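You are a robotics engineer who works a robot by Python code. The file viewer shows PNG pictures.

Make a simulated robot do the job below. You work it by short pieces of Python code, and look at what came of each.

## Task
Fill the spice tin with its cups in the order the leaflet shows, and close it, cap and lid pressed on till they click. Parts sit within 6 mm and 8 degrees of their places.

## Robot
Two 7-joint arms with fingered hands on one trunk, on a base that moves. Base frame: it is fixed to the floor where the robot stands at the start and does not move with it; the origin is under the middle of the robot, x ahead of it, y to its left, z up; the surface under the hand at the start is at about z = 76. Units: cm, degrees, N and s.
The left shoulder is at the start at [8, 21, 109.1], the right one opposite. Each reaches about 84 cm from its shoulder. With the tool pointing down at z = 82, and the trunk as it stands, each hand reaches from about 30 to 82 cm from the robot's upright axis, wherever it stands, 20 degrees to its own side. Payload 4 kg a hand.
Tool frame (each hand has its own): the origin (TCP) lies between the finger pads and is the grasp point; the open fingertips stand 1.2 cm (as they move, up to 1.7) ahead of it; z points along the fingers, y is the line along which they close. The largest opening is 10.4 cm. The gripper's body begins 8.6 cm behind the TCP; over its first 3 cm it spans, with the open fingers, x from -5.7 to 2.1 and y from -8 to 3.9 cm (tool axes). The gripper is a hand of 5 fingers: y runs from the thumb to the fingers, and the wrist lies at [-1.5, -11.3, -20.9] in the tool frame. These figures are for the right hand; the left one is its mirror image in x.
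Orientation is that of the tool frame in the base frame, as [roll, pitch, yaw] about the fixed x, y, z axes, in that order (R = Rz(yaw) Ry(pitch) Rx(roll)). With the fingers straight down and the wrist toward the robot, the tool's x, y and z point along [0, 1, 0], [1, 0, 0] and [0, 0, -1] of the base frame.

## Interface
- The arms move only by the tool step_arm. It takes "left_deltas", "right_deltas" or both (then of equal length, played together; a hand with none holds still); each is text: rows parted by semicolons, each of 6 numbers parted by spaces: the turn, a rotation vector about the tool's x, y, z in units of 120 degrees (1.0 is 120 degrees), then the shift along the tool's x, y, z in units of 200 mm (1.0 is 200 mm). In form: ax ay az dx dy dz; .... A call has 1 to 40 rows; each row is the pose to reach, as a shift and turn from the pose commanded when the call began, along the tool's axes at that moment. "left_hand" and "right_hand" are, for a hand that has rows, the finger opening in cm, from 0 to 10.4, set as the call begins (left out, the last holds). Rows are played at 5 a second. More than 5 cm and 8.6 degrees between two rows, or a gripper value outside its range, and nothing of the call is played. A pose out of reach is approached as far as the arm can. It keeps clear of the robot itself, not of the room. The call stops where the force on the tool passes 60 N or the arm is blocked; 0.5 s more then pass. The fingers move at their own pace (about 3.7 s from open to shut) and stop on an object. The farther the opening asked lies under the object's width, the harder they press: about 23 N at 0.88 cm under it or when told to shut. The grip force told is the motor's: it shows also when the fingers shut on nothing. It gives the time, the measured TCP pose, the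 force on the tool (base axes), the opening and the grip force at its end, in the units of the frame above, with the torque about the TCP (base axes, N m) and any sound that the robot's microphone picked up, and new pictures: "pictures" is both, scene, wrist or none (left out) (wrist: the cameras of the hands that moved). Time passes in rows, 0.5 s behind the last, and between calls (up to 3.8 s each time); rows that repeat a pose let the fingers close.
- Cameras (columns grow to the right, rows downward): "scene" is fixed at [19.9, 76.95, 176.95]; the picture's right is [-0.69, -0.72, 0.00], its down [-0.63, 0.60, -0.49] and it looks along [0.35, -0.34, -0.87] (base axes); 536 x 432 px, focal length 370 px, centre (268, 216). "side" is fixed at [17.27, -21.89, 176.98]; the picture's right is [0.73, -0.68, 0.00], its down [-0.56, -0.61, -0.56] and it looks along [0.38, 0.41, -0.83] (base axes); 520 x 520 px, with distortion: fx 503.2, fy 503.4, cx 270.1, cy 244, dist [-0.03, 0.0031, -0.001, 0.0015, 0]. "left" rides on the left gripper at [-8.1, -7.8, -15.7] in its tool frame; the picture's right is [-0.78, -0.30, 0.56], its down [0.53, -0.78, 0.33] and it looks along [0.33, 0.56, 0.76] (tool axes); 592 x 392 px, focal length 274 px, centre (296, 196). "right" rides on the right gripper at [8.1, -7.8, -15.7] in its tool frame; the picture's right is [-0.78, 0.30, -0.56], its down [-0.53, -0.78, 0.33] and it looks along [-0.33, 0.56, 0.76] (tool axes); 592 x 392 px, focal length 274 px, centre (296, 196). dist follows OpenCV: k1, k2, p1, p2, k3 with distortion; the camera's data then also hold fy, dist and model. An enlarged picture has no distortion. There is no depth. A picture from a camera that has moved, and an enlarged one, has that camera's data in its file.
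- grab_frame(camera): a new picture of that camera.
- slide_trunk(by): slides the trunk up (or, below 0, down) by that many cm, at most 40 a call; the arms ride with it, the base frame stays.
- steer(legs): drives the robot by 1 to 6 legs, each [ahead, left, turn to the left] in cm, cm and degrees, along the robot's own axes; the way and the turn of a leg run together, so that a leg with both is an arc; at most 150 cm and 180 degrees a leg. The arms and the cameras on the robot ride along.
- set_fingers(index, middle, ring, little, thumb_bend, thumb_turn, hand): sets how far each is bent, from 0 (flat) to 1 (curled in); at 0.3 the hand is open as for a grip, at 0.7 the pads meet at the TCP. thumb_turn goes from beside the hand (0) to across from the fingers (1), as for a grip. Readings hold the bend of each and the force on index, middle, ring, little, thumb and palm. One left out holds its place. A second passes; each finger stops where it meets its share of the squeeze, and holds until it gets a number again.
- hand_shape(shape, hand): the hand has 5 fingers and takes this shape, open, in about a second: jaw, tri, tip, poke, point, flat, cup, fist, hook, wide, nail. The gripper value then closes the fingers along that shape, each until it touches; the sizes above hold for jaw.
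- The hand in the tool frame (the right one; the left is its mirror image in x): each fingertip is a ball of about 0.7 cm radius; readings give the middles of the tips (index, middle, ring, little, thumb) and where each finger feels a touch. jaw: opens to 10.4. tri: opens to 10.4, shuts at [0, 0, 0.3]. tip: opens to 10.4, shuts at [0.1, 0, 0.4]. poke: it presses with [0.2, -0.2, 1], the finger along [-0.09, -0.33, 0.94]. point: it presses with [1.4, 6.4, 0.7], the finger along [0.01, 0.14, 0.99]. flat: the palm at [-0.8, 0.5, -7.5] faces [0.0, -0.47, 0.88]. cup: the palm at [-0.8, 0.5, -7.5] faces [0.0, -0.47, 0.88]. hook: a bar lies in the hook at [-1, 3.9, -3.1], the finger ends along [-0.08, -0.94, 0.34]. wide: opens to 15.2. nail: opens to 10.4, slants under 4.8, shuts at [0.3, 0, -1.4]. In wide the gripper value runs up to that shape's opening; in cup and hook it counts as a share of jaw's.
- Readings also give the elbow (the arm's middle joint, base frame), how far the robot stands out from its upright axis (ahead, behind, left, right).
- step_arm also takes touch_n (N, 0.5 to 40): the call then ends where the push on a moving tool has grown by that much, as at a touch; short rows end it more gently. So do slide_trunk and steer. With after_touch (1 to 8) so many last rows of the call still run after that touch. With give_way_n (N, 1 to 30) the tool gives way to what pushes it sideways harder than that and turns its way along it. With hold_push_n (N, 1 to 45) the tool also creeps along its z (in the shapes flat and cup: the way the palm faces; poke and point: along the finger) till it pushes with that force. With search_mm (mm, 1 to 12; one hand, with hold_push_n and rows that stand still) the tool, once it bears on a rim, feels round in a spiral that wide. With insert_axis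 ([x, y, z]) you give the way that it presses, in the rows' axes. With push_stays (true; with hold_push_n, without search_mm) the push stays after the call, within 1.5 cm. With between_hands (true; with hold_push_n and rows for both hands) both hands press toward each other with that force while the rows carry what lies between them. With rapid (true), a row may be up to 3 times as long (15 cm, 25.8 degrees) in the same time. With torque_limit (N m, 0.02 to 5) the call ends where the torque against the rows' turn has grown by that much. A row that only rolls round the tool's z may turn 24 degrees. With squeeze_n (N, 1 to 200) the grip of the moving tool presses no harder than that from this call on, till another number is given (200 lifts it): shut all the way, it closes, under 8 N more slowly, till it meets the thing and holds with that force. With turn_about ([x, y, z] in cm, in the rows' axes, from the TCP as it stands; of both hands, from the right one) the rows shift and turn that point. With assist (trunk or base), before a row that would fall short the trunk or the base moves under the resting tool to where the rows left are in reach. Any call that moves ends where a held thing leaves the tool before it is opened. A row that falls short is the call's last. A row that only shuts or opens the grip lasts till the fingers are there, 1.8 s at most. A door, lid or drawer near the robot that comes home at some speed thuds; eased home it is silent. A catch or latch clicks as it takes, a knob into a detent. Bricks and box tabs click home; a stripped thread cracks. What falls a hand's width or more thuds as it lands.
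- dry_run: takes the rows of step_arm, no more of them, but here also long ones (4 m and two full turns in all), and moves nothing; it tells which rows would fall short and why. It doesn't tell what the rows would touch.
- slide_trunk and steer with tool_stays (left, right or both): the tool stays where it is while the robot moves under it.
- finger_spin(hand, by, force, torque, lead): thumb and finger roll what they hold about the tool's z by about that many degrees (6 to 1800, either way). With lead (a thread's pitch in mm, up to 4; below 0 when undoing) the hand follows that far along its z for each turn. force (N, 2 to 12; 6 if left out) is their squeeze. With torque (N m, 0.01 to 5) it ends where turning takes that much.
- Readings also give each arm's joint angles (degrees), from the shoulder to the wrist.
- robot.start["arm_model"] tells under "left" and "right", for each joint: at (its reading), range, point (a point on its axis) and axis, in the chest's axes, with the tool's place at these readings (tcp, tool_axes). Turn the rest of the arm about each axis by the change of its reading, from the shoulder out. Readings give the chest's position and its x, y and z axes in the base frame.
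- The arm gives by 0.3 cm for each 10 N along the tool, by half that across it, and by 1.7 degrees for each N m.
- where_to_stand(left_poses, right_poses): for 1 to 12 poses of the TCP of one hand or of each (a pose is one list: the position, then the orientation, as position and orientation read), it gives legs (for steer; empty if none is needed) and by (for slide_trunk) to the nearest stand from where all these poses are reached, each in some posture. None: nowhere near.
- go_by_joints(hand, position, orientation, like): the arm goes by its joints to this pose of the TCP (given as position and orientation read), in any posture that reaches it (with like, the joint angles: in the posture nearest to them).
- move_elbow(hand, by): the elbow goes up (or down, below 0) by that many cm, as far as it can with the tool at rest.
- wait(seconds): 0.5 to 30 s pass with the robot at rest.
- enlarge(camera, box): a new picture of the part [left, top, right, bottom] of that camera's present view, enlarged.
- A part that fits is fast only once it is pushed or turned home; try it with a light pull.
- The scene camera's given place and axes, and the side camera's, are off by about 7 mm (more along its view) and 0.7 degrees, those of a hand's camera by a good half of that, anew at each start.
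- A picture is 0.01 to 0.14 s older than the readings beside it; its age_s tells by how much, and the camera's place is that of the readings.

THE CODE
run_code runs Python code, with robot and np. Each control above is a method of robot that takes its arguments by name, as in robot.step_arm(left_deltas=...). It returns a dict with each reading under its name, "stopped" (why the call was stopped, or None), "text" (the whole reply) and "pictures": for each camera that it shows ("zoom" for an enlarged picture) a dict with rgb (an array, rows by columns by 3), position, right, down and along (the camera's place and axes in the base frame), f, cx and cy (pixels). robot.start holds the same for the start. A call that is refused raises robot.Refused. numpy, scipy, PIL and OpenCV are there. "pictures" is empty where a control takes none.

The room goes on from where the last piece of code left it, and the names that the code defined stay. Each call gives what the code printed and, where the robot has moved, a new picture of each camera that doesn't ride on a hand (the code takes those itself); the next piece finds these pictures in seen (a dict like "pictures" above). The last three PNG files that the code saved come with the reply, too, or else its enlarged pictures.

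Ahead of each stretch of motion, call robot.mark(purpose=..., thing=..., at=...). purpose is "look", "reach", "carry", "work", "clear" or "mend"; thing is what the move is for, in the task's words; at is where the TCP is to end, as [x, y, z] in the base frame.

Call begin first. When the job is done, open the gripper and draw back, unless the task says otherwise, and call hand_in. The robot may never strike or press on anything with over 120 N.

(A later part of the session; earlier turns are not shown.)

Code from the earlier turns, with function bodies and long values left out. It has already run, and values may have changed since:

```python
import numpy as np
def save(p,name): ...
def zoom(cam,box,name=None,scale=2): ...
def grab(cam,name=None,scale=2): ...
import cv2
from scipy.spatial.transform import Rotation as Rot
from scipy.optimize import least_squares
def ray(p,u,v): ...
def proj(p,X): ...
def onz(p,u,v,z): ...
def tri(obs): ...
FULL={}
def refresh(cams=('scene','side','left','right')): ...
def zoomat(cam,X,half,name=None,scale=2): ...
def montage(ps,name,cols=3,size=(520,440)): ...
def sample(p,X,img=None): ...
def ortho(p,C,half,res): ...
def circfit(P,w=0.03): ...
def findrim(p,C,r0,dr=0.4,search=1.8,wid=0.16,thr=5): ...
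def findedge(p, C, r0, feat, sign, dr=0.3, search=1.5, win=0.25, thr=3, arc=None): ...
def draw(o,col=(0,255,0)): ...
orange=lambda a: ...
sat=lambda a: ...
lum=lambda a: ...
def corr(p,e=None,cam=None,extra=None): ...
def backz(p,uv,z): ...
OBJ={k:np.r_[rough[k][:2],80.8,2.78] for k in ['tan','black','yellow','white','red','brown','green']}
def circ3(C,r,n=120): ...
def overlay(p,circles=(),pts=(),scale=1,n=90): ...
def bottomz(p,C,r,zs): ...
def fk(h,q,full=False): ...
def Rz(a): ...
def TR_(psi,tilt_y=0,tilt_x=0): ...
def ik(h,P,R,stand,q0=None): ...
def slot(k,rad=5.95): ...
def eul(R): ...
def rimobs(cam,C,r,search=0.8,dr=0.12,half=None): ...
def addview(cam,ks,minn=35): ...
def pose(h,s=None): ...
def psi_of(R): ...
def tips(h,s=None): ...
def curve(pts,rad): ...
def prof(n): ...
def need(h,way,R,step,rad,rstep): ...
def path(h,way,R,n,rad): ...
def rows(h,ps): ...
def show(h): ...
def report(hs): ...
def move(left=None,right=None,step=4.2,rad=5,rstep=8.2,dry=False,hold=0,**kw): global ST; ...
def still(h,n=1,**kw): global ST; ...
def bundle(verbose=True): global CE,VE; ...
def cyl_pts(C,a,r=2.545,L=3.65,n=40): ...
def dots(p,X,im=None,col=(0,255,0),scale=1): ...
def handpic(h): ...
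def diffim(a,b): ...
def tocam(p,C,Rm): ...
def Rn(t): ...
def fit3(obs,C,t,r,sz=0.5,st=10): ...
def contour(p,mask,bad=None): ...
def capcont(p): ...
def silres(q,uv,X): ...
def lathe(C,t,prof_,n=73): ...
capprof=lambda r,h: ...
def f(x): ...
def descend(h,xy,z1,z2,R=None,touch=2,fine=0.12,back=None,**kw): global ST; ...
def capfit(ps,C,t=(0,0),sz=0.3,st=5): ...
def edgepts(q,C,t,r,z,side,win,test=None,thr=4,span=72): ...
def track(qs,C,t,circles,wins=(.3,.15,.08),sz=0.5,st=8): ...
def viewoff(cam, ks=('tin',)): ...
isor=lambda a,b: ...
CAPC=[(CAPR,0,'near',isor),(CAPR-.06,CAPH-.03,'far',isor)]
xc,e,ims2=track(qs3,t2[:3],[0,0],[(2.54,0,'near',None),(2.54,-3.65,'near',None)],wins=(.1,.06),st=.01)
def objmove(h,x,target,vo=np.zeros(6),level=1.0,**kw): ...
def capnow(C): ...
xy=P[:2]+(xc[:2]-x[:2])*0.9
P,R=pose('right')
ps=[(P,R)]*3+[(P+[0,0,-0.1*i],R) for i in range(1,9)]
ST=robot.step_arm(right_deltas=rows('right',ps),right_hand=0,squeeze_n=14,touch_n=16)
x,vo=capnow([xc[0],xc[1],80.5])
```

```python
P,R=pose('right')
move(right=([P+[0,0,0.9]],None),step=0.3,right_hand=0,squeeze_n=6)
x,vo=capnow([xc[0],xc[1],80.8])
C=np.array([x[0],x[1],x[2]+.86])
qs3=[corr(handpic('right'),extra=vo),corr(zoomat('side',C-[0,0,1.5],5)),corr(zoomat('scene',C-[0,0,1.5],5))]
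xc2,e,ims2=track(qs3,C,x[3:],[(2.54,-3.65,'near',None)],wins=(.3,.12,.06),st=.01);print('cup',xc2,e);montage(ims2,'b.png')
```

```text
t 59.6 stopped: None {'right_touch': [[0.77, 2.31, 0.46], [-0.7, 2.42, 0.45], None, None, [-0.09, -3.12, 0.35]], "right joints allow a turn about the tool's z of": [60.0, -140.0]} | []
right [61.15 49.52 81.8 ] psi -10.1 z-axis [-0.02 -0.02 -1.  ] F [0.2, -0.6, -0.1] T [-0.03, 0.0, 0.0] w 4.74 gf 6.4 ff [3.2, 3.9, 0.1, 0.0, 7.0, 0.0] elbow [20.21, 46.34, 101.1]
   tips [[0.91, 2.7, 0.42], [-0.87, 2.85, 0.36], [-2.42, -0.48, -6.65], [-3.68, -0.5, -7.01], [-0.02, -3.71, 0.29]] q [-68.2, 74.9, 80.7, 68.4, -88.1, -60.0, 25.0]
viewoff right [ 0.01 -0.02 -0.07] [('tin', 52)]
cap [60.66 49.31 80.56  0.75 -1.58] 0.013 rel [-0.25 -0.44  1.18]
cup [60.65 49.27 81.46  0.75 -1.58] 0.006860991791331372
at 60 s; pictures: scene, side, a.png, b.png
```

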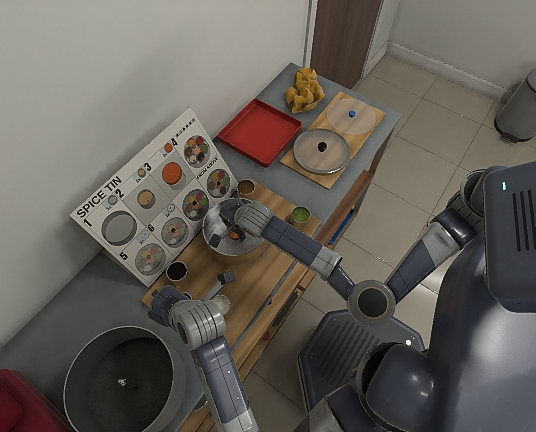

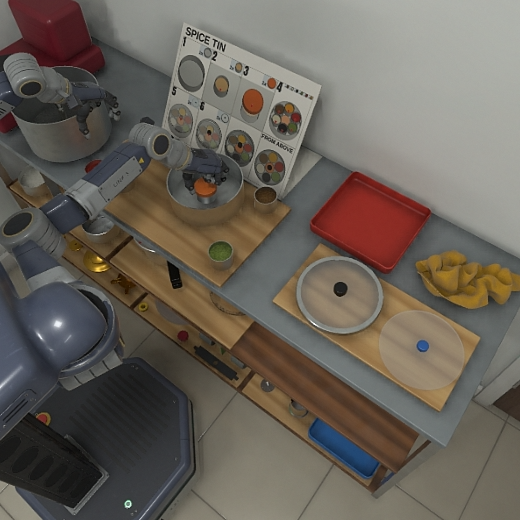

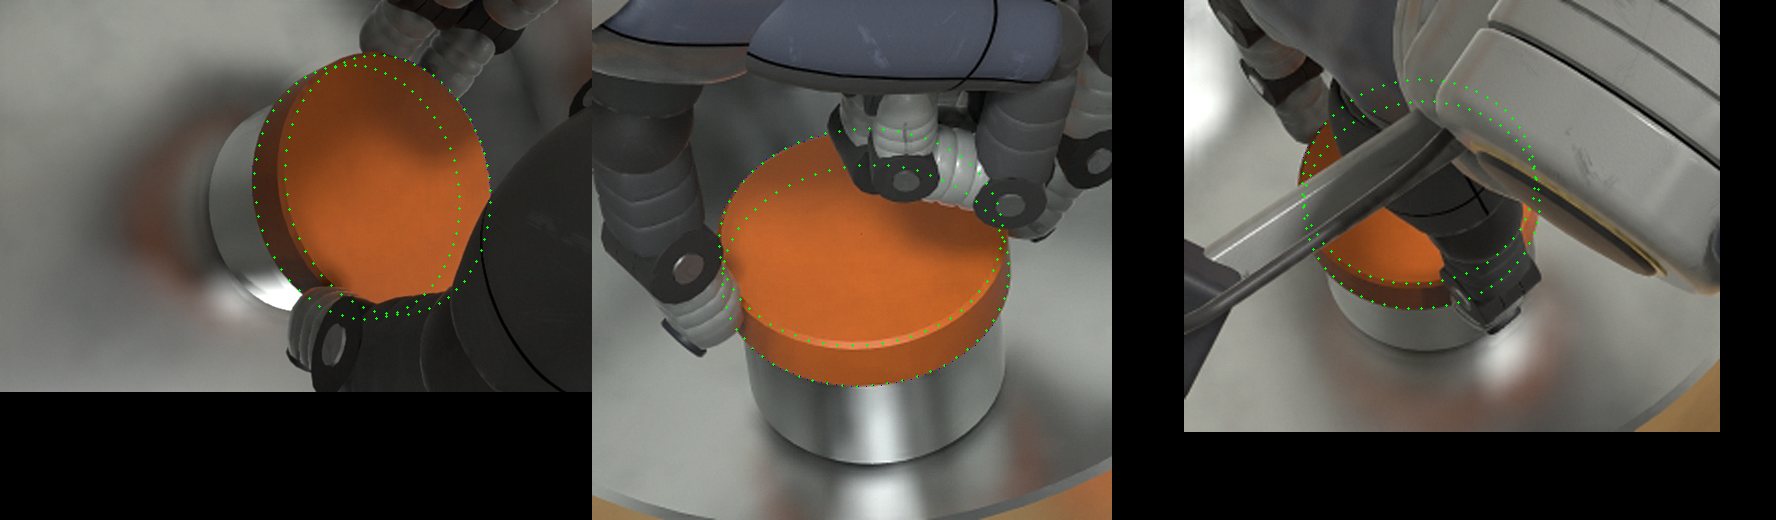

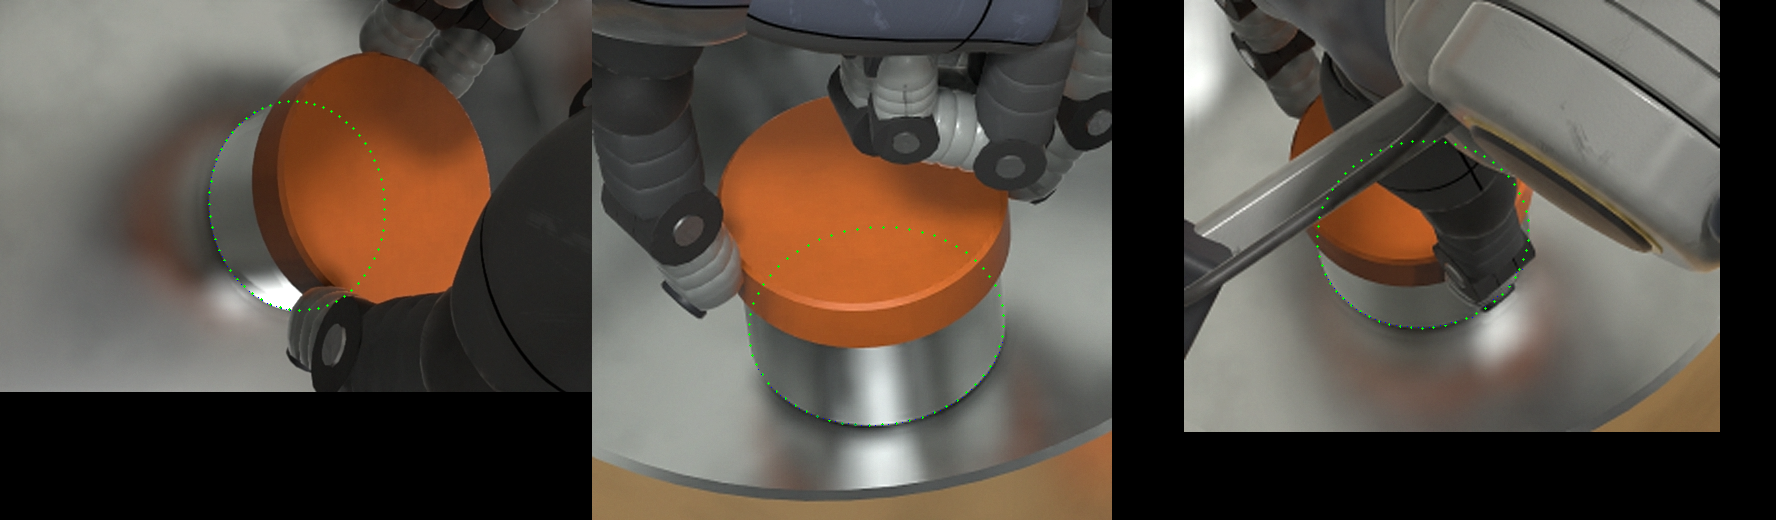

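```python
P,R=pose('right');T=OBJ['tin']
move(right=([P+[0.17,-0.08,-0.12]],None),step=0.3)
robot.mark(purpose='clear',thing='cap',at=[P[0],P[1],87])
still('right',1,right_hand=7.0)
x,vo=capnow([T[0],T[1],80.5]);CAPX=x.copy();print(T)
RC=2.83;ZF=77.72;ZR=ZF+4.05;RT=9.17-0.125;ZT=T[2]
def handmodel(h,yf,yt):
    S=[];s=1 if h=='left' else -1
    def chain(nm,pts):
        for a,b in zip(pts[:-1],pts[1:]):
            for u in np.linspace(0,1,6): S.append((nm,np.array(a)*(1-u)+np.array(b)*u))
    for xx in(-.9,.9): chain('f',[(xx,yf,.42,.72),(xx,yf+.55,-1.0,.85),(xx,yf+.75,-3.5,.95),(xx,2.3,-7.3,1.1)])
    chain('t',[(0,-yt,.3,.75),(0,-yt-.75,-1.7,.95),(0,-yt-.85,-5.1,1.15),(0,-4.8,-8.5,1.6)]);S.append(('t',np.array([0,-yt-.6,.75,.45])))
    for xx,dz in((2.55,0),(4.2,-.7)): chain('c',[(s*xx,-.7,-5.6+dz,.75),(s*xx,-.3,-4.0+dz,.85),(s*xx,2.15,-3.6+dz,.95),(s*xx,2.3,-7.3,1.1)])
    return np.array([n for n,_ in S]),np.array([v for _,v in S])
def d_solid(X,c,r,z): 
    a=np.hypot(X[:,0]-c[0],X[:,1]-c[1])-r;b=X[:,2]-z;return np.where((a>0)&(b>0),np.hypot(a,b),np.maximum(a,b))
def d_wall(X):
    a=np.abs(np.hypot(X[:,0]-T[0],X[:,1]-T[1])-9.17)-.125;b=X[:,2]-ZT;return np.where((a>0)&(b>0),np.hypot(a,b),np.maximum(a,b))
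def clear(h,P,R,others,yf=3.62,yt=3.72):
    nm,S=handmodel(h,yf,yt);X=P+S[:,:3]@R.T;w=d_wall(X)-S[:,3]
    n=np.min([d_solid(X,c,RC,ZR) for c in list(others)+[T[:2]]],0)-S[:,3]
    return np.array([w[nm=='f'].min(),w[nm=='t'].min(),w[nm=='c'].min(),n[nm=='f'].min(),n[nm=='t'].min()])
def tcp_for(c,zr,R,depth,dx=0,dy=0):
    xh=np.cross([0,0,1],R[:,1]);xh/=np.linalg.norm(xh)
    return np.array([c[0],c[1],zr-depth])-0.36*R[:,2]-dx*xh-dy*R[:,1]
def slotp(k,sh=0,rad=5.93):
    ph=np.radians(slot(k)[1])+sh/5.93;return T[:2]+rad*np.array([np.cos(ph),np.sin(ph)])
def best(k,h,psi0,sgn,c,others,depth=0.75,dx=0):
    for tilt in (0,8,14,20):
        r=[(clear(h,tcp_for(c,ZR,TR_(p,sgn*tilt),depth,dx),TR_(p,sgn*tilt),others),p) for p in np.arange(psi0-24,psi0+25,1.)]
        cl,p=max(r,key=lambda a:a[0].min());print(k,h,'tilt',sgn*tilt,'psi',round(p,1),cl)
best('brown','right',-19.4,1,slotp('brown'),[])
best('white','left',40.6,1,slotp('white',0.1),[slotp('brown',-0.1)])
best('black','left',-79.4,-1,slotp('black'),[slotp('white',.1)])
best('green','right',-19.4,-1,slotp('green',-.1),[slotp('black')])
best('red','left',40.6,-1,slotp('red',-.2),[slotp('green',-.1)])
for dx in (0,-.3): best('yellow','left',-79.4,1,slotp('yellow'),[slotp('red',-.2),slotp('brown',.1)],dx=dx)
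```

```text
t 60.2 stopped: None {'right_touch': [[0.8, 2.29, 0.38], [-0.81, 2.4, 0.36], None, None, [0.03, -3.2, 0.34]], "right joints allow a turn about the tool's z of": [60.0, -140.0]} | []
right [61.27 49.47 81.7 ] psi -10.1 z-axis [-0.02 -0.02 -1.  ] F [-0.4, 0.3, 0.8] T [-0.04, -0.01, -0.02] w 4.74 gf 5.9 ff [3.0, 3.7, 0.0, 0.0, 7.2, 0.1] elbow [20.19, 45.93, 101.07]
   tips [[0.91, 2.7, 0.42], [-0.87, 2.85, 0.36], [-2.42, -0.48, -6.65], [-3.68, -0.5, -7.01], [-0.02, -3.71, 0.29]] q [-67.9, 74.9, 80.7, 68.2, -87.9, -59.9, 24.9]
t 61.7 stopped: None {'left_mean force': [-0.22, 0.02, -0.13], 'right_mean force': [-0.12, -0.04, 0.29], "right joints allow a turn about the tool's z of": [60.0, -140.0]} | []
right [61.3  49.45 81.66] psi -10.1 z-axis [-0.03 -0.02 -1.  ] F [-0.9, -0.1, 0.1] T [-0.02, 0.0, 0.01] w 6.99 gf 0.1 ff [0.0, 0.0, 0.1, 0.0, 0.0, 0.0] elbow [20.19, 45.93, 101.07]
   tips [[0.89, 4.12, 0.4], [-0.86, 4.27, 0.4], [-2.55, -0.66, -5.76], [-3.56, -0.81, -6.19], [0.01, -4.23, 0.29]] q [-67.8, 74.9, 80.8, 68.2, -87.9, -59.9, 24.9]
viewoff right [0.01 0.03 0.08] [('tin', 48)]
cap [60.91 49.23 80.49 -1.1  -1.1 ] 0.014 rel [-0.29 -0.33  1.26]
[60.82 49.23 83.96  9.17]
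brown right tilt 0 psi -24.4 [0.35 0.31 4.46 2.34 3.69]
brown right tilt 8 psi -23.4 [0.59 0.64 4.8  2.42 3.63]
brown right tilt 14 psi -24.4 [0.78 0.74 5.14 2.29 3.63]
brown right tilt 20 psi -24.4 [0.87 0.86 5.39 2.14 3.53]
white left tilt 0 psi 51.6 [-0.45  1.27  0.07 -0.45  2.85]
white left tilt 8 psi 55.6 [-0.36  1.84  0.48 -0.33  2.54]
white left tilt 14 psi 57.6 [-0.33  2.17  0.81 -0.32  2.29]
white left tilt 20 psi 59.6 [-0.31  2.31  1.13 -0.33  2.02]
black left tilt 0 psi -70.4 [0.59 0.08 4.66 2.09 0.03]
black left tilt -8 psi -67.4 [1.06 0.16 5.2  1.89 0.12]
black left tilt -14 psi -65.4 [1.33 0.19 5.41 1.66 0.14]
black left tilt -20 psi -62.4 [1.52 0.15 5.5  1.28 0.2 ]
green right tilt 0 psi -11.4 [0.59 0.08 0.21 2.09 0.03]
green right tilt -8 psi -8.4 [1.06 0.16 0.86 1.89 0.11]
green right tilt -14 psi -6.4 [1.33 0.19 1.36 1.66 0.13]
green right tilt -20 psi -3.4 [1.52 0.15 1.9  1.28 0.2 ]
red left tilt 0 psi 48.6 [0.64 0.02 4.71 2.03 0.09]
red left tilt -8 psi 50.6 [1.06 0.17 5.21 1.89 0.11]
red left tilt -14 psi 53.6 [1.38 0.14 5.37 1.59 0.2 ]
red left tilt -20 psi 55.6 [1.52 0.15 5.5  1.28 0.2 ]
yellow left tilt 0 psi -73.4 [-0.25  1.    0.08 -0.7  -0.71]
yellow left tilt 8 psi -72.4 [-0.01  1.36  0.55 -0.74 -0.76]
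yellow left tilt 14 psi -72.4 [ 0.12  1.53  0.93 -0.8  -0.8 ]
yellow left tilt 20 psi -72.4 [ 0.24  1.58  1.31 -0.87 -0.84]
yellow left tilt 0 psi -74.4 [-0.45  0.68  0.07 -0.48 -0.43]
yellow left tilt 8 psi -74.4 [-0.15  0.98  0.46 -0.58 -0.53]
yellow left tilt 14 psi -73.4 [-0.08  1.22  0.79 -0.68 -0.67]
yellow left tilt 20 psi -72.4 [ 0.01  1.32  1.13 -0.72 -0.77]
at 62 s; pictures: scene, side, a.png
```

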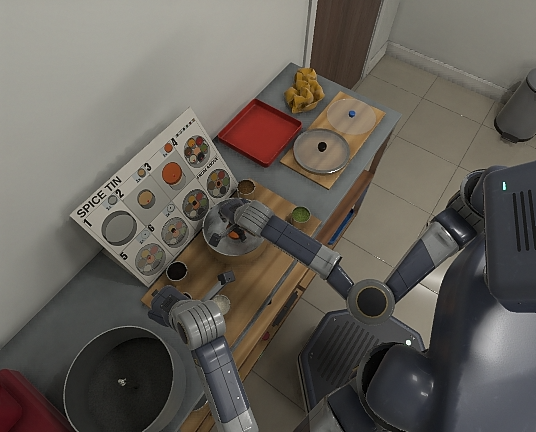

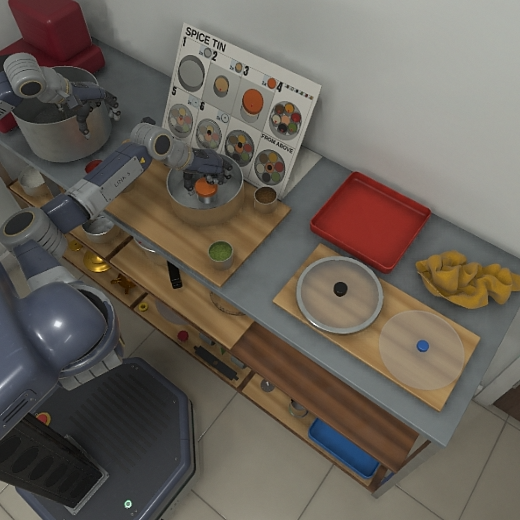

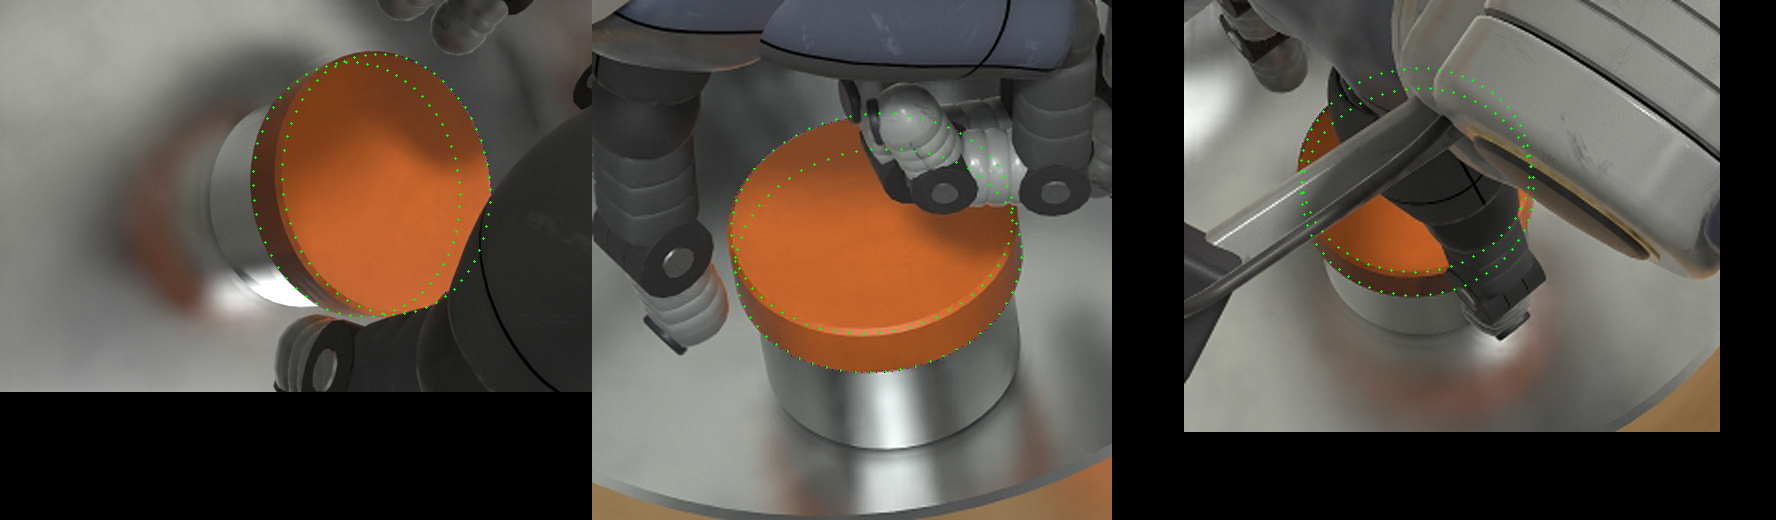

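```python
stand=(5.06,37.0,9.93,109.1)
def best2(k,h,psi0,tilt,px,c,others,td=0.65,dx=0):
    depth=td+0.06+3.53*np.sin(np.radians(px))
    r=[(clear(h,tcp_for(c,ZR,TR_(p,tilt,px),depth,dx),TR_(p,tilt,px),others),p) for p in np.arange(psi0-24,psi0+25,1.)]
    cl,p=max(r,key=lambda a:a[0].min());R=TR_(p,tilt,px);P=tcp_for(c,ZR,R,depth,dx)
    q,e,m,el=ik(h,P,R,stand,ST[h+'_joint angles']);q2,e2,m2,el2=ik(h,P+[0,0,7.5],R,stand,q)
    print(k,h,'tilt',tilt,px,'psi',round(p,1),cl,'ik',round(e,2),round(m),round(e2,2),round(m2),el)
for tilt,px in [(0,5),(-6,0),(-6,5),(-10,5),(0,9),(-6,9)]:
    best2('white','left',-139.4,tilt,px,slotp('white',0.05),[slotp('brown',0.1)])
best2('brown','right',-19.4,6,5,slotp('brown',.1),[])
best2('black','left',-79.4,-6,5,slotp('black'),[slotp('white',.05)])
best2('green','right',-19.4,-6,5,slotp('green',-.05),[slotp('black')])
best2('red','left',40.6,-6,5,slotp('red',-.1),[slotp('green',-.05)])
Rw=TR_(-100,-6,5);Rp=TR_(-126,-6,5);Pw=tcp_for(OBJ['white'],OBJ['white'][2],Rw,1.0);Pp=tcp_for(slotp('white'),ZR,Rp,1.0)
print(robot.dry_run(left_deltas=rows('left',[(Pw+[0,0,6],Rw),(Pw,Rw),(Pw+[0,0,8],Rw),(Pp+[0,14,7.5],Rp),(Pp+[0,14,0],Rp)]))['text'])
```

```text
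white left tilt 0 5 psi -128.4 [0.48 0.16 4.55 1.99 0.2 ] ik 0.0 18 0.0 13 [ 36.08  71.31 104.54]
white left tilt -6 0 psi -127.4 [0.98 0.14 5.12 1.94 0.17] ik 0.0 9 0.0 4 [ 37.61  67.33 104.63]
white left tilt -6 5 psi -126.4 [0.93 0.25 5.   1.9  0.21] ik 0.0 13 0.0 8 [ 37.22  68.7  105.04]
white left tilt -10 5 psi -124.4 [1.16 0.26 5.33 1.73 0.26] ik 0.0 10 0.0 5 [ 37.86  66.68 105.07]
white left tilt 0 9 psi -127.4 [0.41 0.25 4.45 1.91 0.29] ik 0.0 21 0.0 16 [ 35.79  71.98 104.71]
white left tilt -6 9 psi -124.4 [0.91 0.29 5.   1.78 0.33] ik 0.0 17 0.0 12 [ 36.91  69.6  105.23]
brown right tilt 6 5 psi -25.4 [0.57 0.57 4.66 2.25 3.74] ik 0.0 47 0.0 39 [ 24.4   45.08 100.41]
black left tilt -6 5 psi -66.4 [0.96 0.22 5.03 1.87 0.25] ik 0.0 42 0.0 38 [31.02 76.32 98.3 ]
green right tilt -6 5 psi -7.4 [0.93 0.25 0.34 1.9  0.21] ik 0.0 38 0.0 39 [19.73 45.57 99.03]
red left tilt -6 5 psi 52.6 [0.96 0.23 5.03 1.87 0.24] ik 0.0 24 0.0 23 [ 37.99  63.67 102.28]
every row is in reach
left fingertips at the last pose, as now bent (base frame): [[53.7, 64.8, 80.4], [55.1, 63.7, 80.2], [59.5, 65.9, 86.3], [60.6, 65.2, 86.9], [59.5, 71.1, 81.2]]
at 62 s; pictures: scene, side
```

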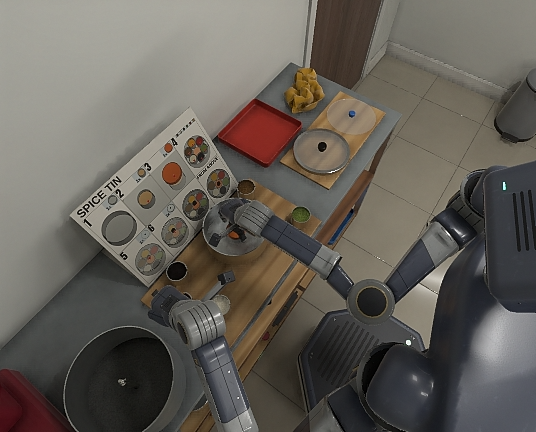

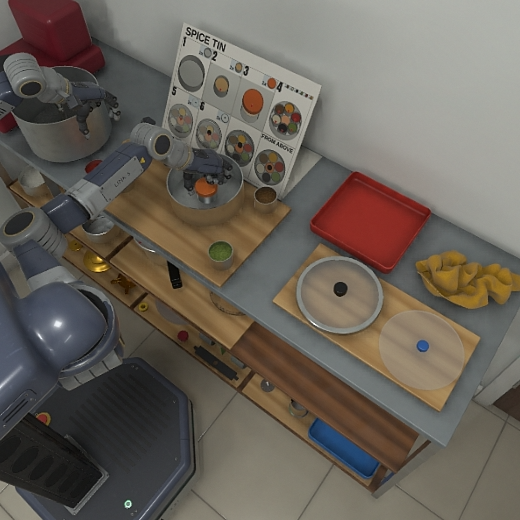

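```python
def ringfit(cams,C,vos={},t=(0,0),sz=0.3,st=6,r=2.75,search=0.7):
    ob=[];ims=[];C=np.array(C[:3],float)
    for cam in cams:
        try:
            if cam in('left','right'): FULL[cam]=grab(cam)
            p=zoomat(cam,C-[0,0,.5],5);q=corr(p,extra=vos.get(cam))
            o=findrim(tocam(q,C,Rn(t)),np.zeros(3),r,dr=0.08,search=search)
            good=o['n']>=14 and abs(o['q'][2]-r)<0.2
            print('  ',cam,o['q'],o['n'],round(o['rms'],3),'' if good else 'REJ')
            if good: ob.append((q,o['uv']))
            ims.append((q,o))
        except Exception as ex: print('  ',cam,'fail',str(ex)[:40])
    x,sd,c=fit3(ob,C,np.array(t,float),r,sz,st);out=[]
    for q,o in ims:
        im=np.clip(draw(o,(0,0,255))*1.4,0,255).astype(np.uint8)
        for u,v in proj(q,lathe(x[:3],x[3:],[(RC,0),(RC,-4.05)],41)): cv2.circle(im,(int(u),int(v)),1,(0,255,0),-1)
        out.append(im)
    print('rim',x,'sd',sd,'cost',round(c,1));return x,out
def relof(h,X,vo=np.zeros(6)):
    P,R=pose(h);return R.T@(np.array(X[:3])-P-vo[:3])
k='brown';Rg=TR_(-20,6,5);G=tcp_for(OBJ[k],OBJ[k][2],Rg,1.1,dy=0.08)
robot.mark(purpose='reach',thing='brown cup',at=list(G))
P,R=pose('right');G_=G-vo[:3]
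move(right=([[P[0],P[1],88],[G_[0],G_[1],88],G_+[0,0,3.2]],Rg),step=3.2,rad=3.5,right_hand=6.7)
vo=viewoff('right',('tin','brown'))
x,ims=ringfit(['right','side'],OBJ[k],{'right':vo},sz=.02,st=.1)
P,R=pose('right');print('true',P+vo[:3],'G',G)
montage(ims+[FULL['right']],'a.png')
```

```text
t 64.2 stopped: None {"right joints allow a turn about the tool's z of": [70.0, -120.0]} | []
right [69.72 37.03 83.95] psi -19.3 z-axis [-0.05  0.13 -0.99] F [0.7, 0.3, 0.9] T [-0.03, -0.02, 0.02] w 6.86 gf 0.1 ff [0.0, 0.0, 0.0, 0.0, 0.0, 0.0] elbow [30.39, 43.68, 104.28]
   tips [[0.89, 4.05, 0.41], [-0.8, 4.04, 0.43], [-2.42, -0.67, -5.6], [-3.72, -0.74, -6.18], [0.02, -4.1, 0.35]] q [-48.4, 81.1, 84.5, 69.2, -79.9, -59.4, 11.4]
viewoff right [-0.04  0.16  0.01] [('tin', 34), ('brown', 106)]
   right [-0.    0.    2.75] 106 0.009 
   side [-0.   -0.    2.75] 92 0.005 
rim [69.79 37.15 81.37  0.    0.01] sd [0.01 0.   0.01 0.09 0.09] cost 2.6
true [69.68 37.19 83.96] G [69.73 37.12 80.63]
at 64 s; pictures: scene, side, a.png
```

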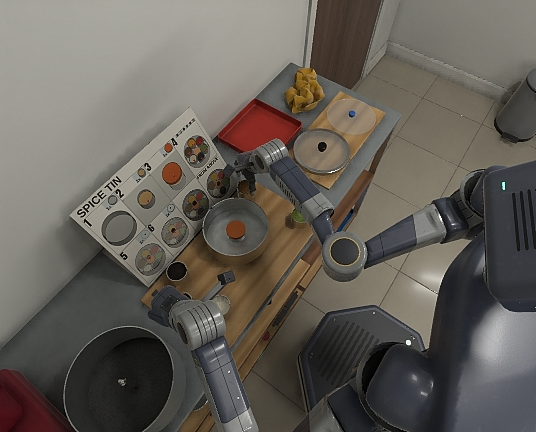

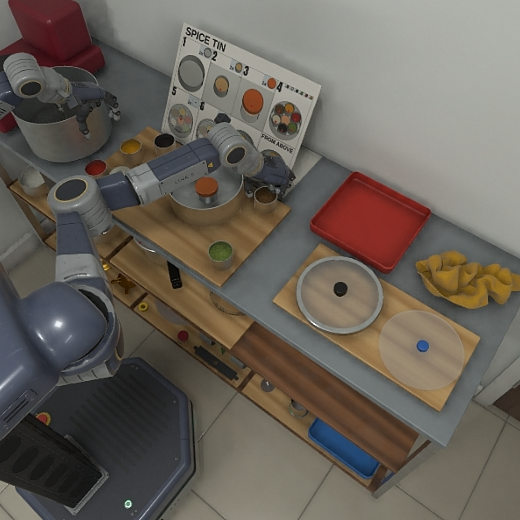

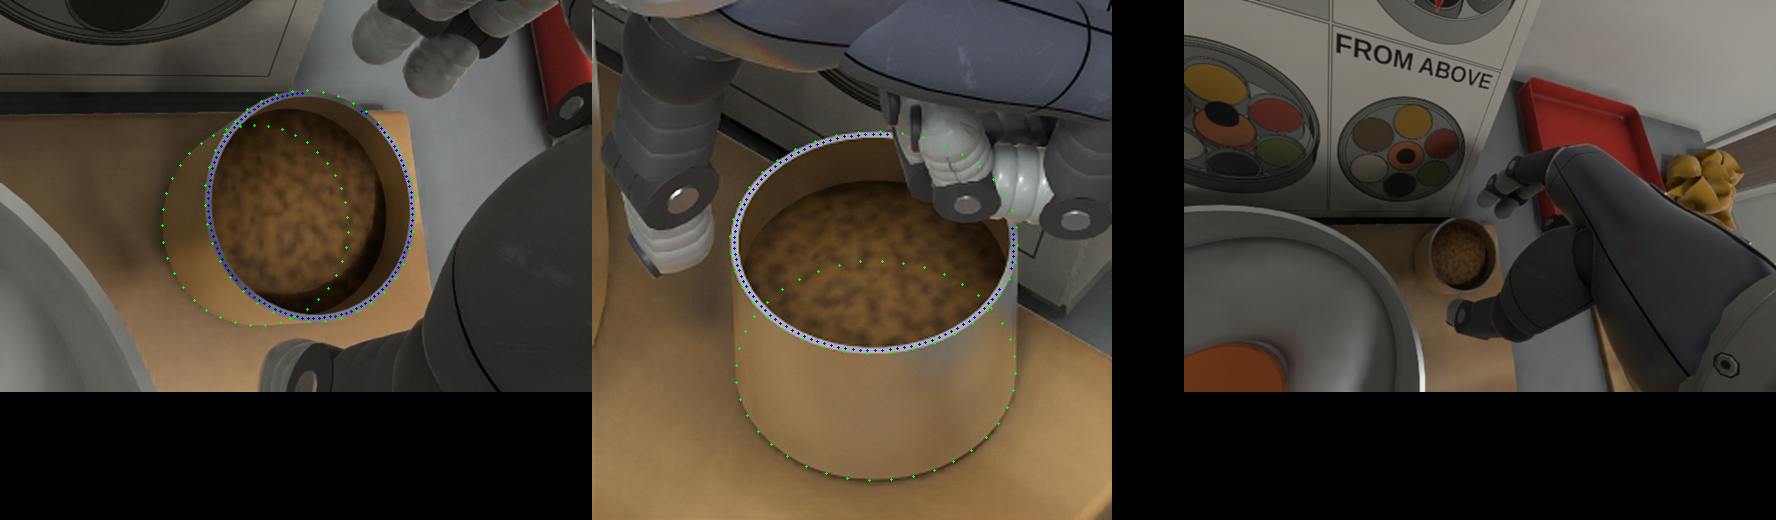

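```python
def grip(h,k,G,Rg,vo,sq=4):
    move(**{h:([G-vo[:3]],Rg)},step=1.4)
    assert ST['stopped'] is None and max(ST[h+'_finger forces'])<0.8
    still(h,1,**{h+'_hand':0},squeeze_n=sq);print(ST[h+'_bend'])
    x,ims=ringfit([h],OBJ[k],sz=.15,st=3);print('rel',relof(h,x));return x,ims
x,ims=grip('right','brown',G,Rg,vo)
H0=handpic('right');rel0=relof('right',x)
ff=ST['right_finger forces']
assert ff[0]>0.7 and ff[1]>0.7 and ff[4]>2
Rp=TR_(-25,6,5);S_=slotp('brown',.1);E=tcp_for(S_,ZR,Rp,1.1)
robot.mark(purpose='carry',thing='brown cup',at=list(E))
P,R=pose('right');move(right=([P+[0,0,1.5]],None),step=0.8)
P,R=pose('right');H1=handpic('right')
x,ims2=ringfit(['right','side'],P+R@rel0,{'right':viewoff('right')});print('rel',relof('right',x))
montage(ims+ims2+[diffim(H0,H1)],'a.png',cols=2)
```

```text
t 65.3 stopped: None {"right joints allow a turn about the tool's z of": [70.0, -120.0]} | []
right [69.87 37.02 80.59] psi -19.8 z-axis [-0.04  0.13 -0.99] F [-0.6, 0.7, 0.6] T [0.0, 0.02, 0.02] w 6.86 gf 0.0 ff [0.0, 0.0, 0.0, 0.0, 0.0, 0.0] elbow [29.99, 43.49, 102.73]
   tips [[0.89, 4.05, 0.41], [-0.8, 4.04, 0.43], [-2.42, -0.67, -5.6], [-3.72, -0.74, -6.18], [0.02, -4.1, 0.35]] q [-48.3, 77.7, 86.9, 68.0, -78.0, -55.5, 12.6]
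t 66.8 stopped: None {'left_mean force': [-0.07, 0.26, -0.06], 'right_mean force': [-0.12, 0.04, 0.11], 'right_touch': [[0.73, 2.72, 0.44], [-0.74, 2.67, 0.51], None, None, [0.07, -2.86, 0.21]], "right joints allow a turn about the tool's z of": [70.0, -120.0]} | []
right [69.86 37.01 80.6 ] psi -19.8 z-axis [-0.04  0.13 -0.99] F [0.7, 0.1, -0.6] T [-0.02, -0.04, 0.0] w 5.05 gf 3.7 ff [1.5, 2.3, 0.0, 0.0, 3.8, 0.0] elbow [29.99, 43.49, 102.73]
   tips [[0.78, 3.12, 0.37], [-0.93, 3.2, 0.38], [-2.53, -0.72, -5.96], [-3.66, -0.82, -6.49], [0.05, -3.41, 0.3]] q [-48.3, 77.7, 86.9, 68.1, -78.0, -55.5, 12.6]
[0.5, 0.51, 0.98, 0.99, 0.5, 1.0]
   right [-0.    0.02  2.75] 70 0.013 
rim [69.78 37.16 81.38  0.62 -0.36] sd [0.01 0.02 0.05 0.69 0.51] cost 2.9
rel [ 0.2  -0.19 -0.75]
t 67.6 stopped: None {'right_touch': [[0.7, 2.76, 0.37], [-0.68, 2.63, 0.43], None, None, [-0.03, -2.91, 0.21]], "right joints allow a turn about the tool's z of": [70.0, -120.0]} | []
right [69.83 36.96 82.08] psi -19.8 z-axis [-0.04  0.13 -0.99] F [-1.0, 0.3, -0.3] T [-0.02, 0.0, -0.01] w 5.09 gf 4.1 ff [1.7, 2.2, 0.0, 0.0, 3.7, 0.0] elbow [30.21, 43.65, 103.41]
   tips [[0.78, 3.12, 0.37], [-0.93, 3.2, 0.38], [-2.5, -0.56, -6.18], [-3.54, -0.69, -6.66], [0.05, -3.41, 0.3]] q [-48.3, 79.0, 85.7, 68.4, -78.7, -57.2, 12.4]
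viewoff right [-0.    0.11  0.05] [('tin', 28)]
   right [-0.05  0.18  2.71] 64 0.019 
   side [-0.17 -0.03  2.62] 40 0.018 
rim [69.74 37.22 82.73  1.48  0.8 ] sd [0.01 0.01 0.03 0.32 0.61] cost 31.5
rel [ 0.28 -0.23 -0.61]
at 68 s; pictures: scene, side, a.png
```

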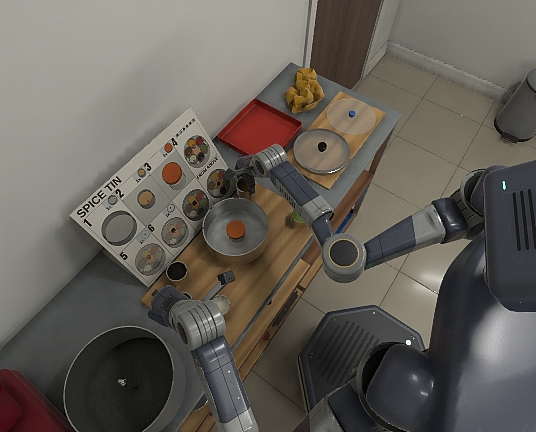

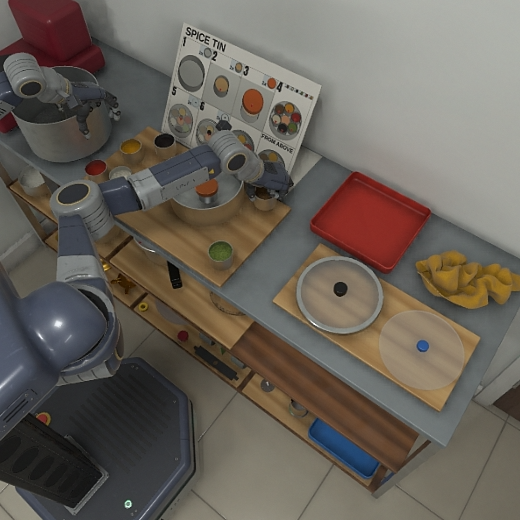

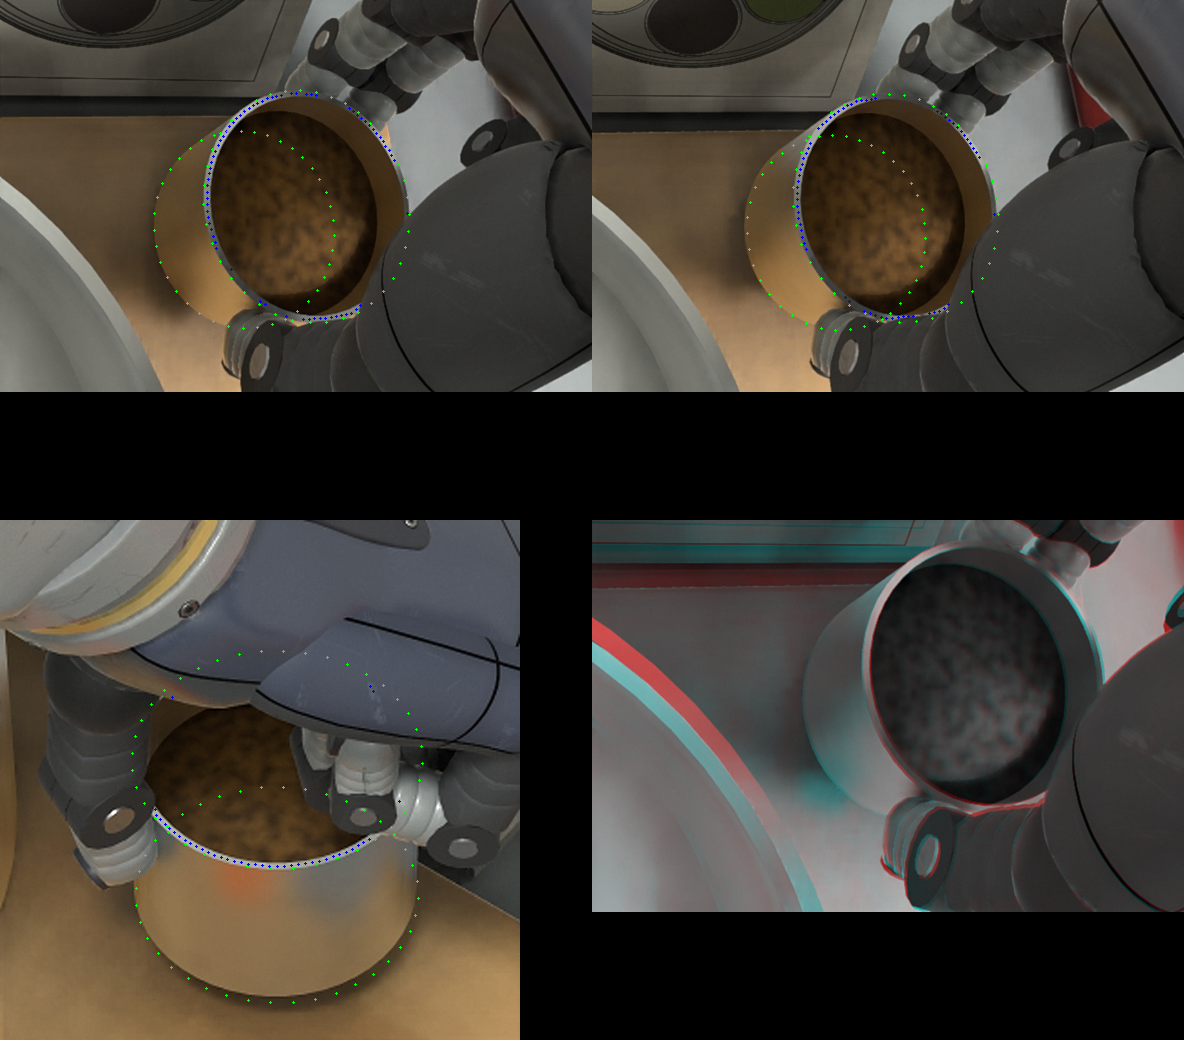

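```python
def cupfit(h,C,cams=('side','scene'),t=(0,0),ks=('tin',),st=5,sz=.3,search=.6):
    C=np.array(C[:3],float);vo=viewoff(h,ks) if h else np.zeros(6);ob=[];qs=[]
    for cam in ([h] if h else [])+list(cams):
        try:
            p=zoomat(cam,C-[0,0,1.2],5.2);q=corr(p,extra=vo if cam==h else None);qs.append(q)
            o=findrim(tocam(q,C,Rn(t)),np.zeros(3),2.75,dr=0.04,search=search)
            if o['n']>=14 and abs(o['q'][2]-2.75)<0.2: ob.append((q,2.75,0,o['uv']))
        except Exception as ex: pass
    x0=np.r_[C,t];x=x0.copy()
    def solve(ob,x):
        def f(y):
            y=y+x0;Rm=Rn(y[3:]);return np.concatenate([(np.hypot(*backz(tocam(q,y[:3],Rm),uv,z)[:,:2].T)-r)/0.06 for q,r,z,uv in ob])
        for w in (1,.2,.08,.04,.03):
            wt=1/np.sqrt(1+(f(x-x0)*0.06/w)**2);s=least_squares(lambda y:np.r_[f(y)*wt,y[2]/sz,y[3:]/st],x-x0);x=x0+s.x
        return x,np.median(np.abs(f(x-x0)))*.06,np.sqrt(np.diag(np.linalg.inv(s.jac.T@s.jac)))
    x,e,sd=solve(ob,x);xr=x.copy();ob2=list(ob)
    for q in qs[:1] if h else []:
        uv=edgepts(q,x[:3],x[3:],RC,-4.05,'near',0.2,thr=5)
        if len(uv)>8: ob2.append((q,RC,-4.05,uv))
    x,e,sd=solve(ob2,x);ims=[]
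    for q in qs:
        im=np.clip(q['rgb']*1.4,0,255).astype(np.uint8)
        for o in ob2:
            if o[0] is q:
                for u,v in o[3]: cv2.circle(im,(int(u),int(v)),1,(0,0,255),-1)
        for u,v in proj(q,lathe(x[:3],x[3:],[(RC,0),(RC,-4.05)],41)): cv2.circle(im,(int(u),int(v)),1,(0,255,0),-1)
        ims.append(im)
    print('cup',x,'rimonly',xr,'sd',sd,'e',round(e,3),[(o[0]['cam'],len(o[3])) for o in ob2],'rel',relof(h,x,vo) if h else '');montage(ims,'a.png');return x,vo
def carry(h,k,Rp,S_,rel,inward=0.7,side=0.0,zb=82.45,other={},**kw):
    P,R=pose(h);u=(S_-T[:2]);u/=np.linalg.norm(u);v=np.array([-u[1],u[0]])
    E=np.r_[S_-inward*u+side*v,zb+4.05]-Rp@rel;zc=ZT+4.05+2.6-(Rp@rel)[2]
    mv={h:([[P[0],P[1],zc],[E[0],E[1],zc],E],Rp),'step':2.8,'rad':3.0,'rstep':6,**other}
    r=move(**mv,dry=True);assert 'every row is in reach' in r['text']
    move(**mv,**kw);P,R=pose(h)
    return cupfit(h,P+R@rel)
rel=relof('right',x,np.array([0,.11,.05]))
x,vo=carry('right','brown',Rp,S_,rel);print('slot',S_)
```

```text
dry 13 every row is in reach
right fingertips at the last pose, as now bent (base frame): [[65.8, 53.5, 85.3], [65.0, 51.9, 85.1], [61.2, 51.2, 91.8], [60.7, 50.1, 92.2], [59.4, 55.5, 85.9]]
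t 70.7 stopped: None {'right_touch': [[0.73, 2.7, 0.44], [-0.7, 2.61, 0.44], None, None, [-0.09, -2.92, 0.39]], "right joints allow a turn about the tool's z of": [40.0, -140.0]} | []
right [62.59 54.   85.77] psi -24.2 z-axis [-0.04  0.12 -0.99] F [-0.7, -0.6, -1.0] T [0.02, -0.03, 0.05] w 5.11 gf 3.9 ff [1.5, 2.5, 0.0, 0.1, 3.8, 0.0] elbow [23.62, 46.32, 104.06]
   tips [[0.75, 3.14, 0.39], [-0.93, 3.2, 0.38], [-2.5, -0.56, -6.18], [-3.54, -0.69, -6.66], [-0.05, -3.55, 0.33]] q [-62.2, 81.0, 76.0, 54.3, -93.9, -69.4, 48.7]
viewoff right [-0.02 -0.03 -0.04] [('tin', 38)]
cup [62.5  54.29 86.63  0.58  0.32] rimonly [62.5  54.29 86.62  0.77  0.08] sd [0.01 0.01 0.01 0.23 0.17] e 0.006 [('right', 42), ('side', 61), ('scene', 43), ('right', 48)] rel [ 0.34 -0.27 -0.84]
slot [62.7  54.86]
at 71 s; pictures: scene, side, a.png
```

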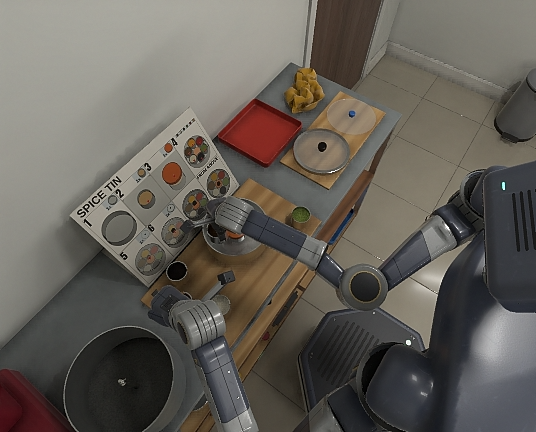

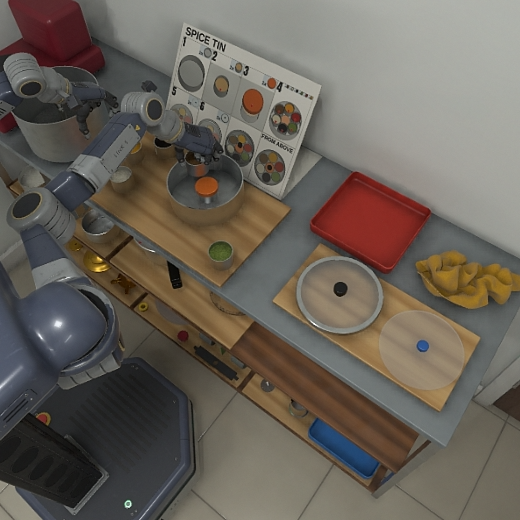

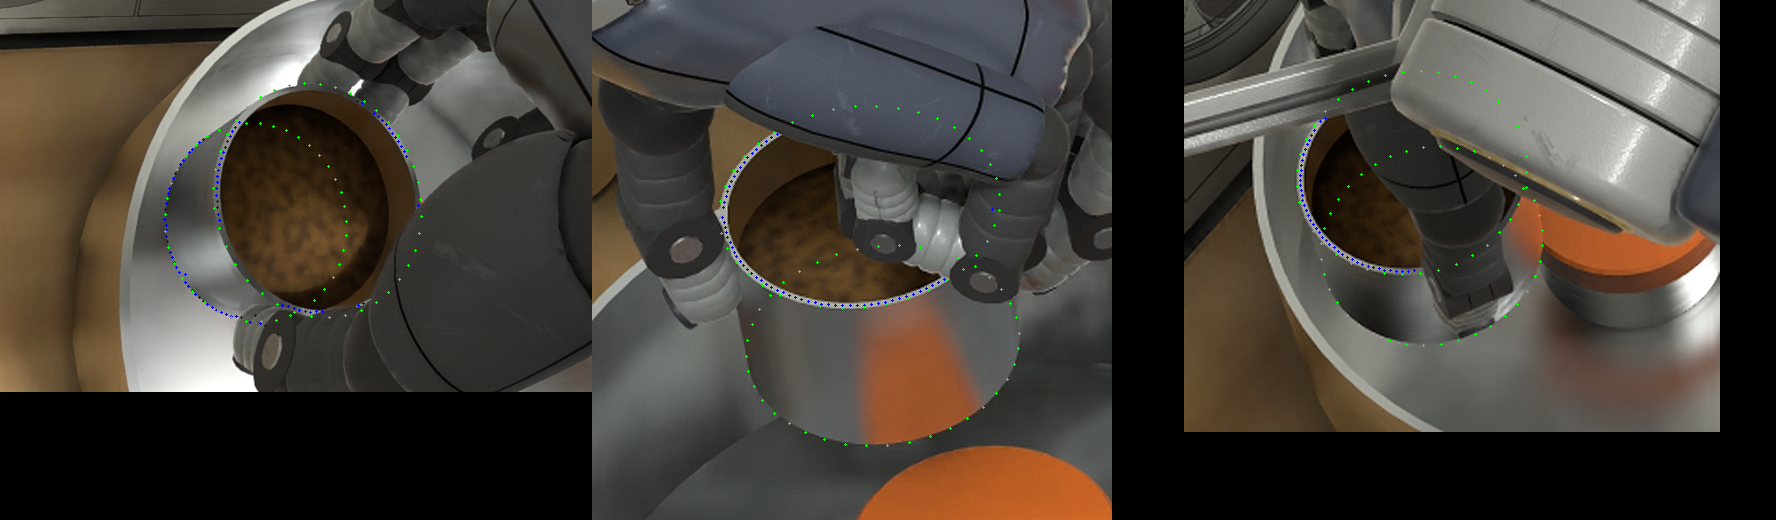

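```python
def insert(h,x,vo,S_,gap=0.5,Rp=None,touch=3.0,level=1.0):
    global ST
    P,R=pose(h);tl=np.array(x[3:])*level if np.linalg.norm(x[3:])>0.8 else np.zeros(2);Q=Rn(tl).T
    if Rp is not None: Q=Rz(psi_of(Rp)-psi_of(Q@R))@Q
    mid=x[:3]-2*Rn(x[3:])[:,2];rel=P+vo[:3]-mid;E=np.r_[S_,ZR-2+gap]+Q@rel-vo[:3];rv=Rot.from_matrix(Q).as_rotvec()
    ps=[(np.r_[P[:2]+(E-P)[:2]*u,P[2]-d],Rot.from_rotvec(rv*u).as_matrix()@R) for u,d in((.55,.03),(1,.12),(1,.3))]
    n=int(np.ceil((P[2]-.3-E[2])/.5));ps+=[(np.r_[E[:2],z],Q@R) for z in np.linspace(P[2]-.3,E[2],n+1)[1:]]
    relr=relof(h,x,vo)
    ST=robot.step_arm(**{h+'_deltas':rows(h,ps)},touch_n=touch);report([h]);P,R=pose(h)
    return cupfit(h,P+vo[:3]+R@relr)
x,vo=insert('right',x,vo,S_);print('slot',S_)
```

```text
t 73.6 stopped: None {'right_touch': [[0.74, 2.67, 0.37], [-0.71, 2.58, 0.33], None, None, [-0.03, -2.89, 0.17]], "right joints allow a turn about the tool's z of": [30.0, -140.0]} | []
right [62.84 54.5  81.44] psi -24.2 z-axis [-0.04  0.12 -0.99] F [0.1, -0.7, -1.0] T [0.0, 0.0, 0.0] w 5.05 gf 3.6 ff [1.5, 2.8, 0.0, 0.0, 4.4, 0.0] elbow [23.8, 45.48, 102.07]
   tips [[0.92, 3.22, 0.37], [-0.93, 3.2, 0.38], [-2.5, -0.56, -6.18], [-3.54, -0.69, -6.66], [0.01, -3.54, 0.27]] q [-61.3, 77.2, 78.0, 51.2, -93.4, -65.6, 52.3]
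viewoff right [ 0.07  0.11 -0.03] [('tin', 21)]
cup [62.76 54.8  82.29  1.38  0.51] rimonly [62.76 54.79 82.29  1.73  0.61] sd [0.01 0.01 0.03 0.32 0.54] e 0.009 [('right', 41), ('side', 44), ('right', 20)] rel [ 0.19 -0.28 -0.84]
slot [62.7  54.86]
at 74 s; pictures: scene, side, a.png
```

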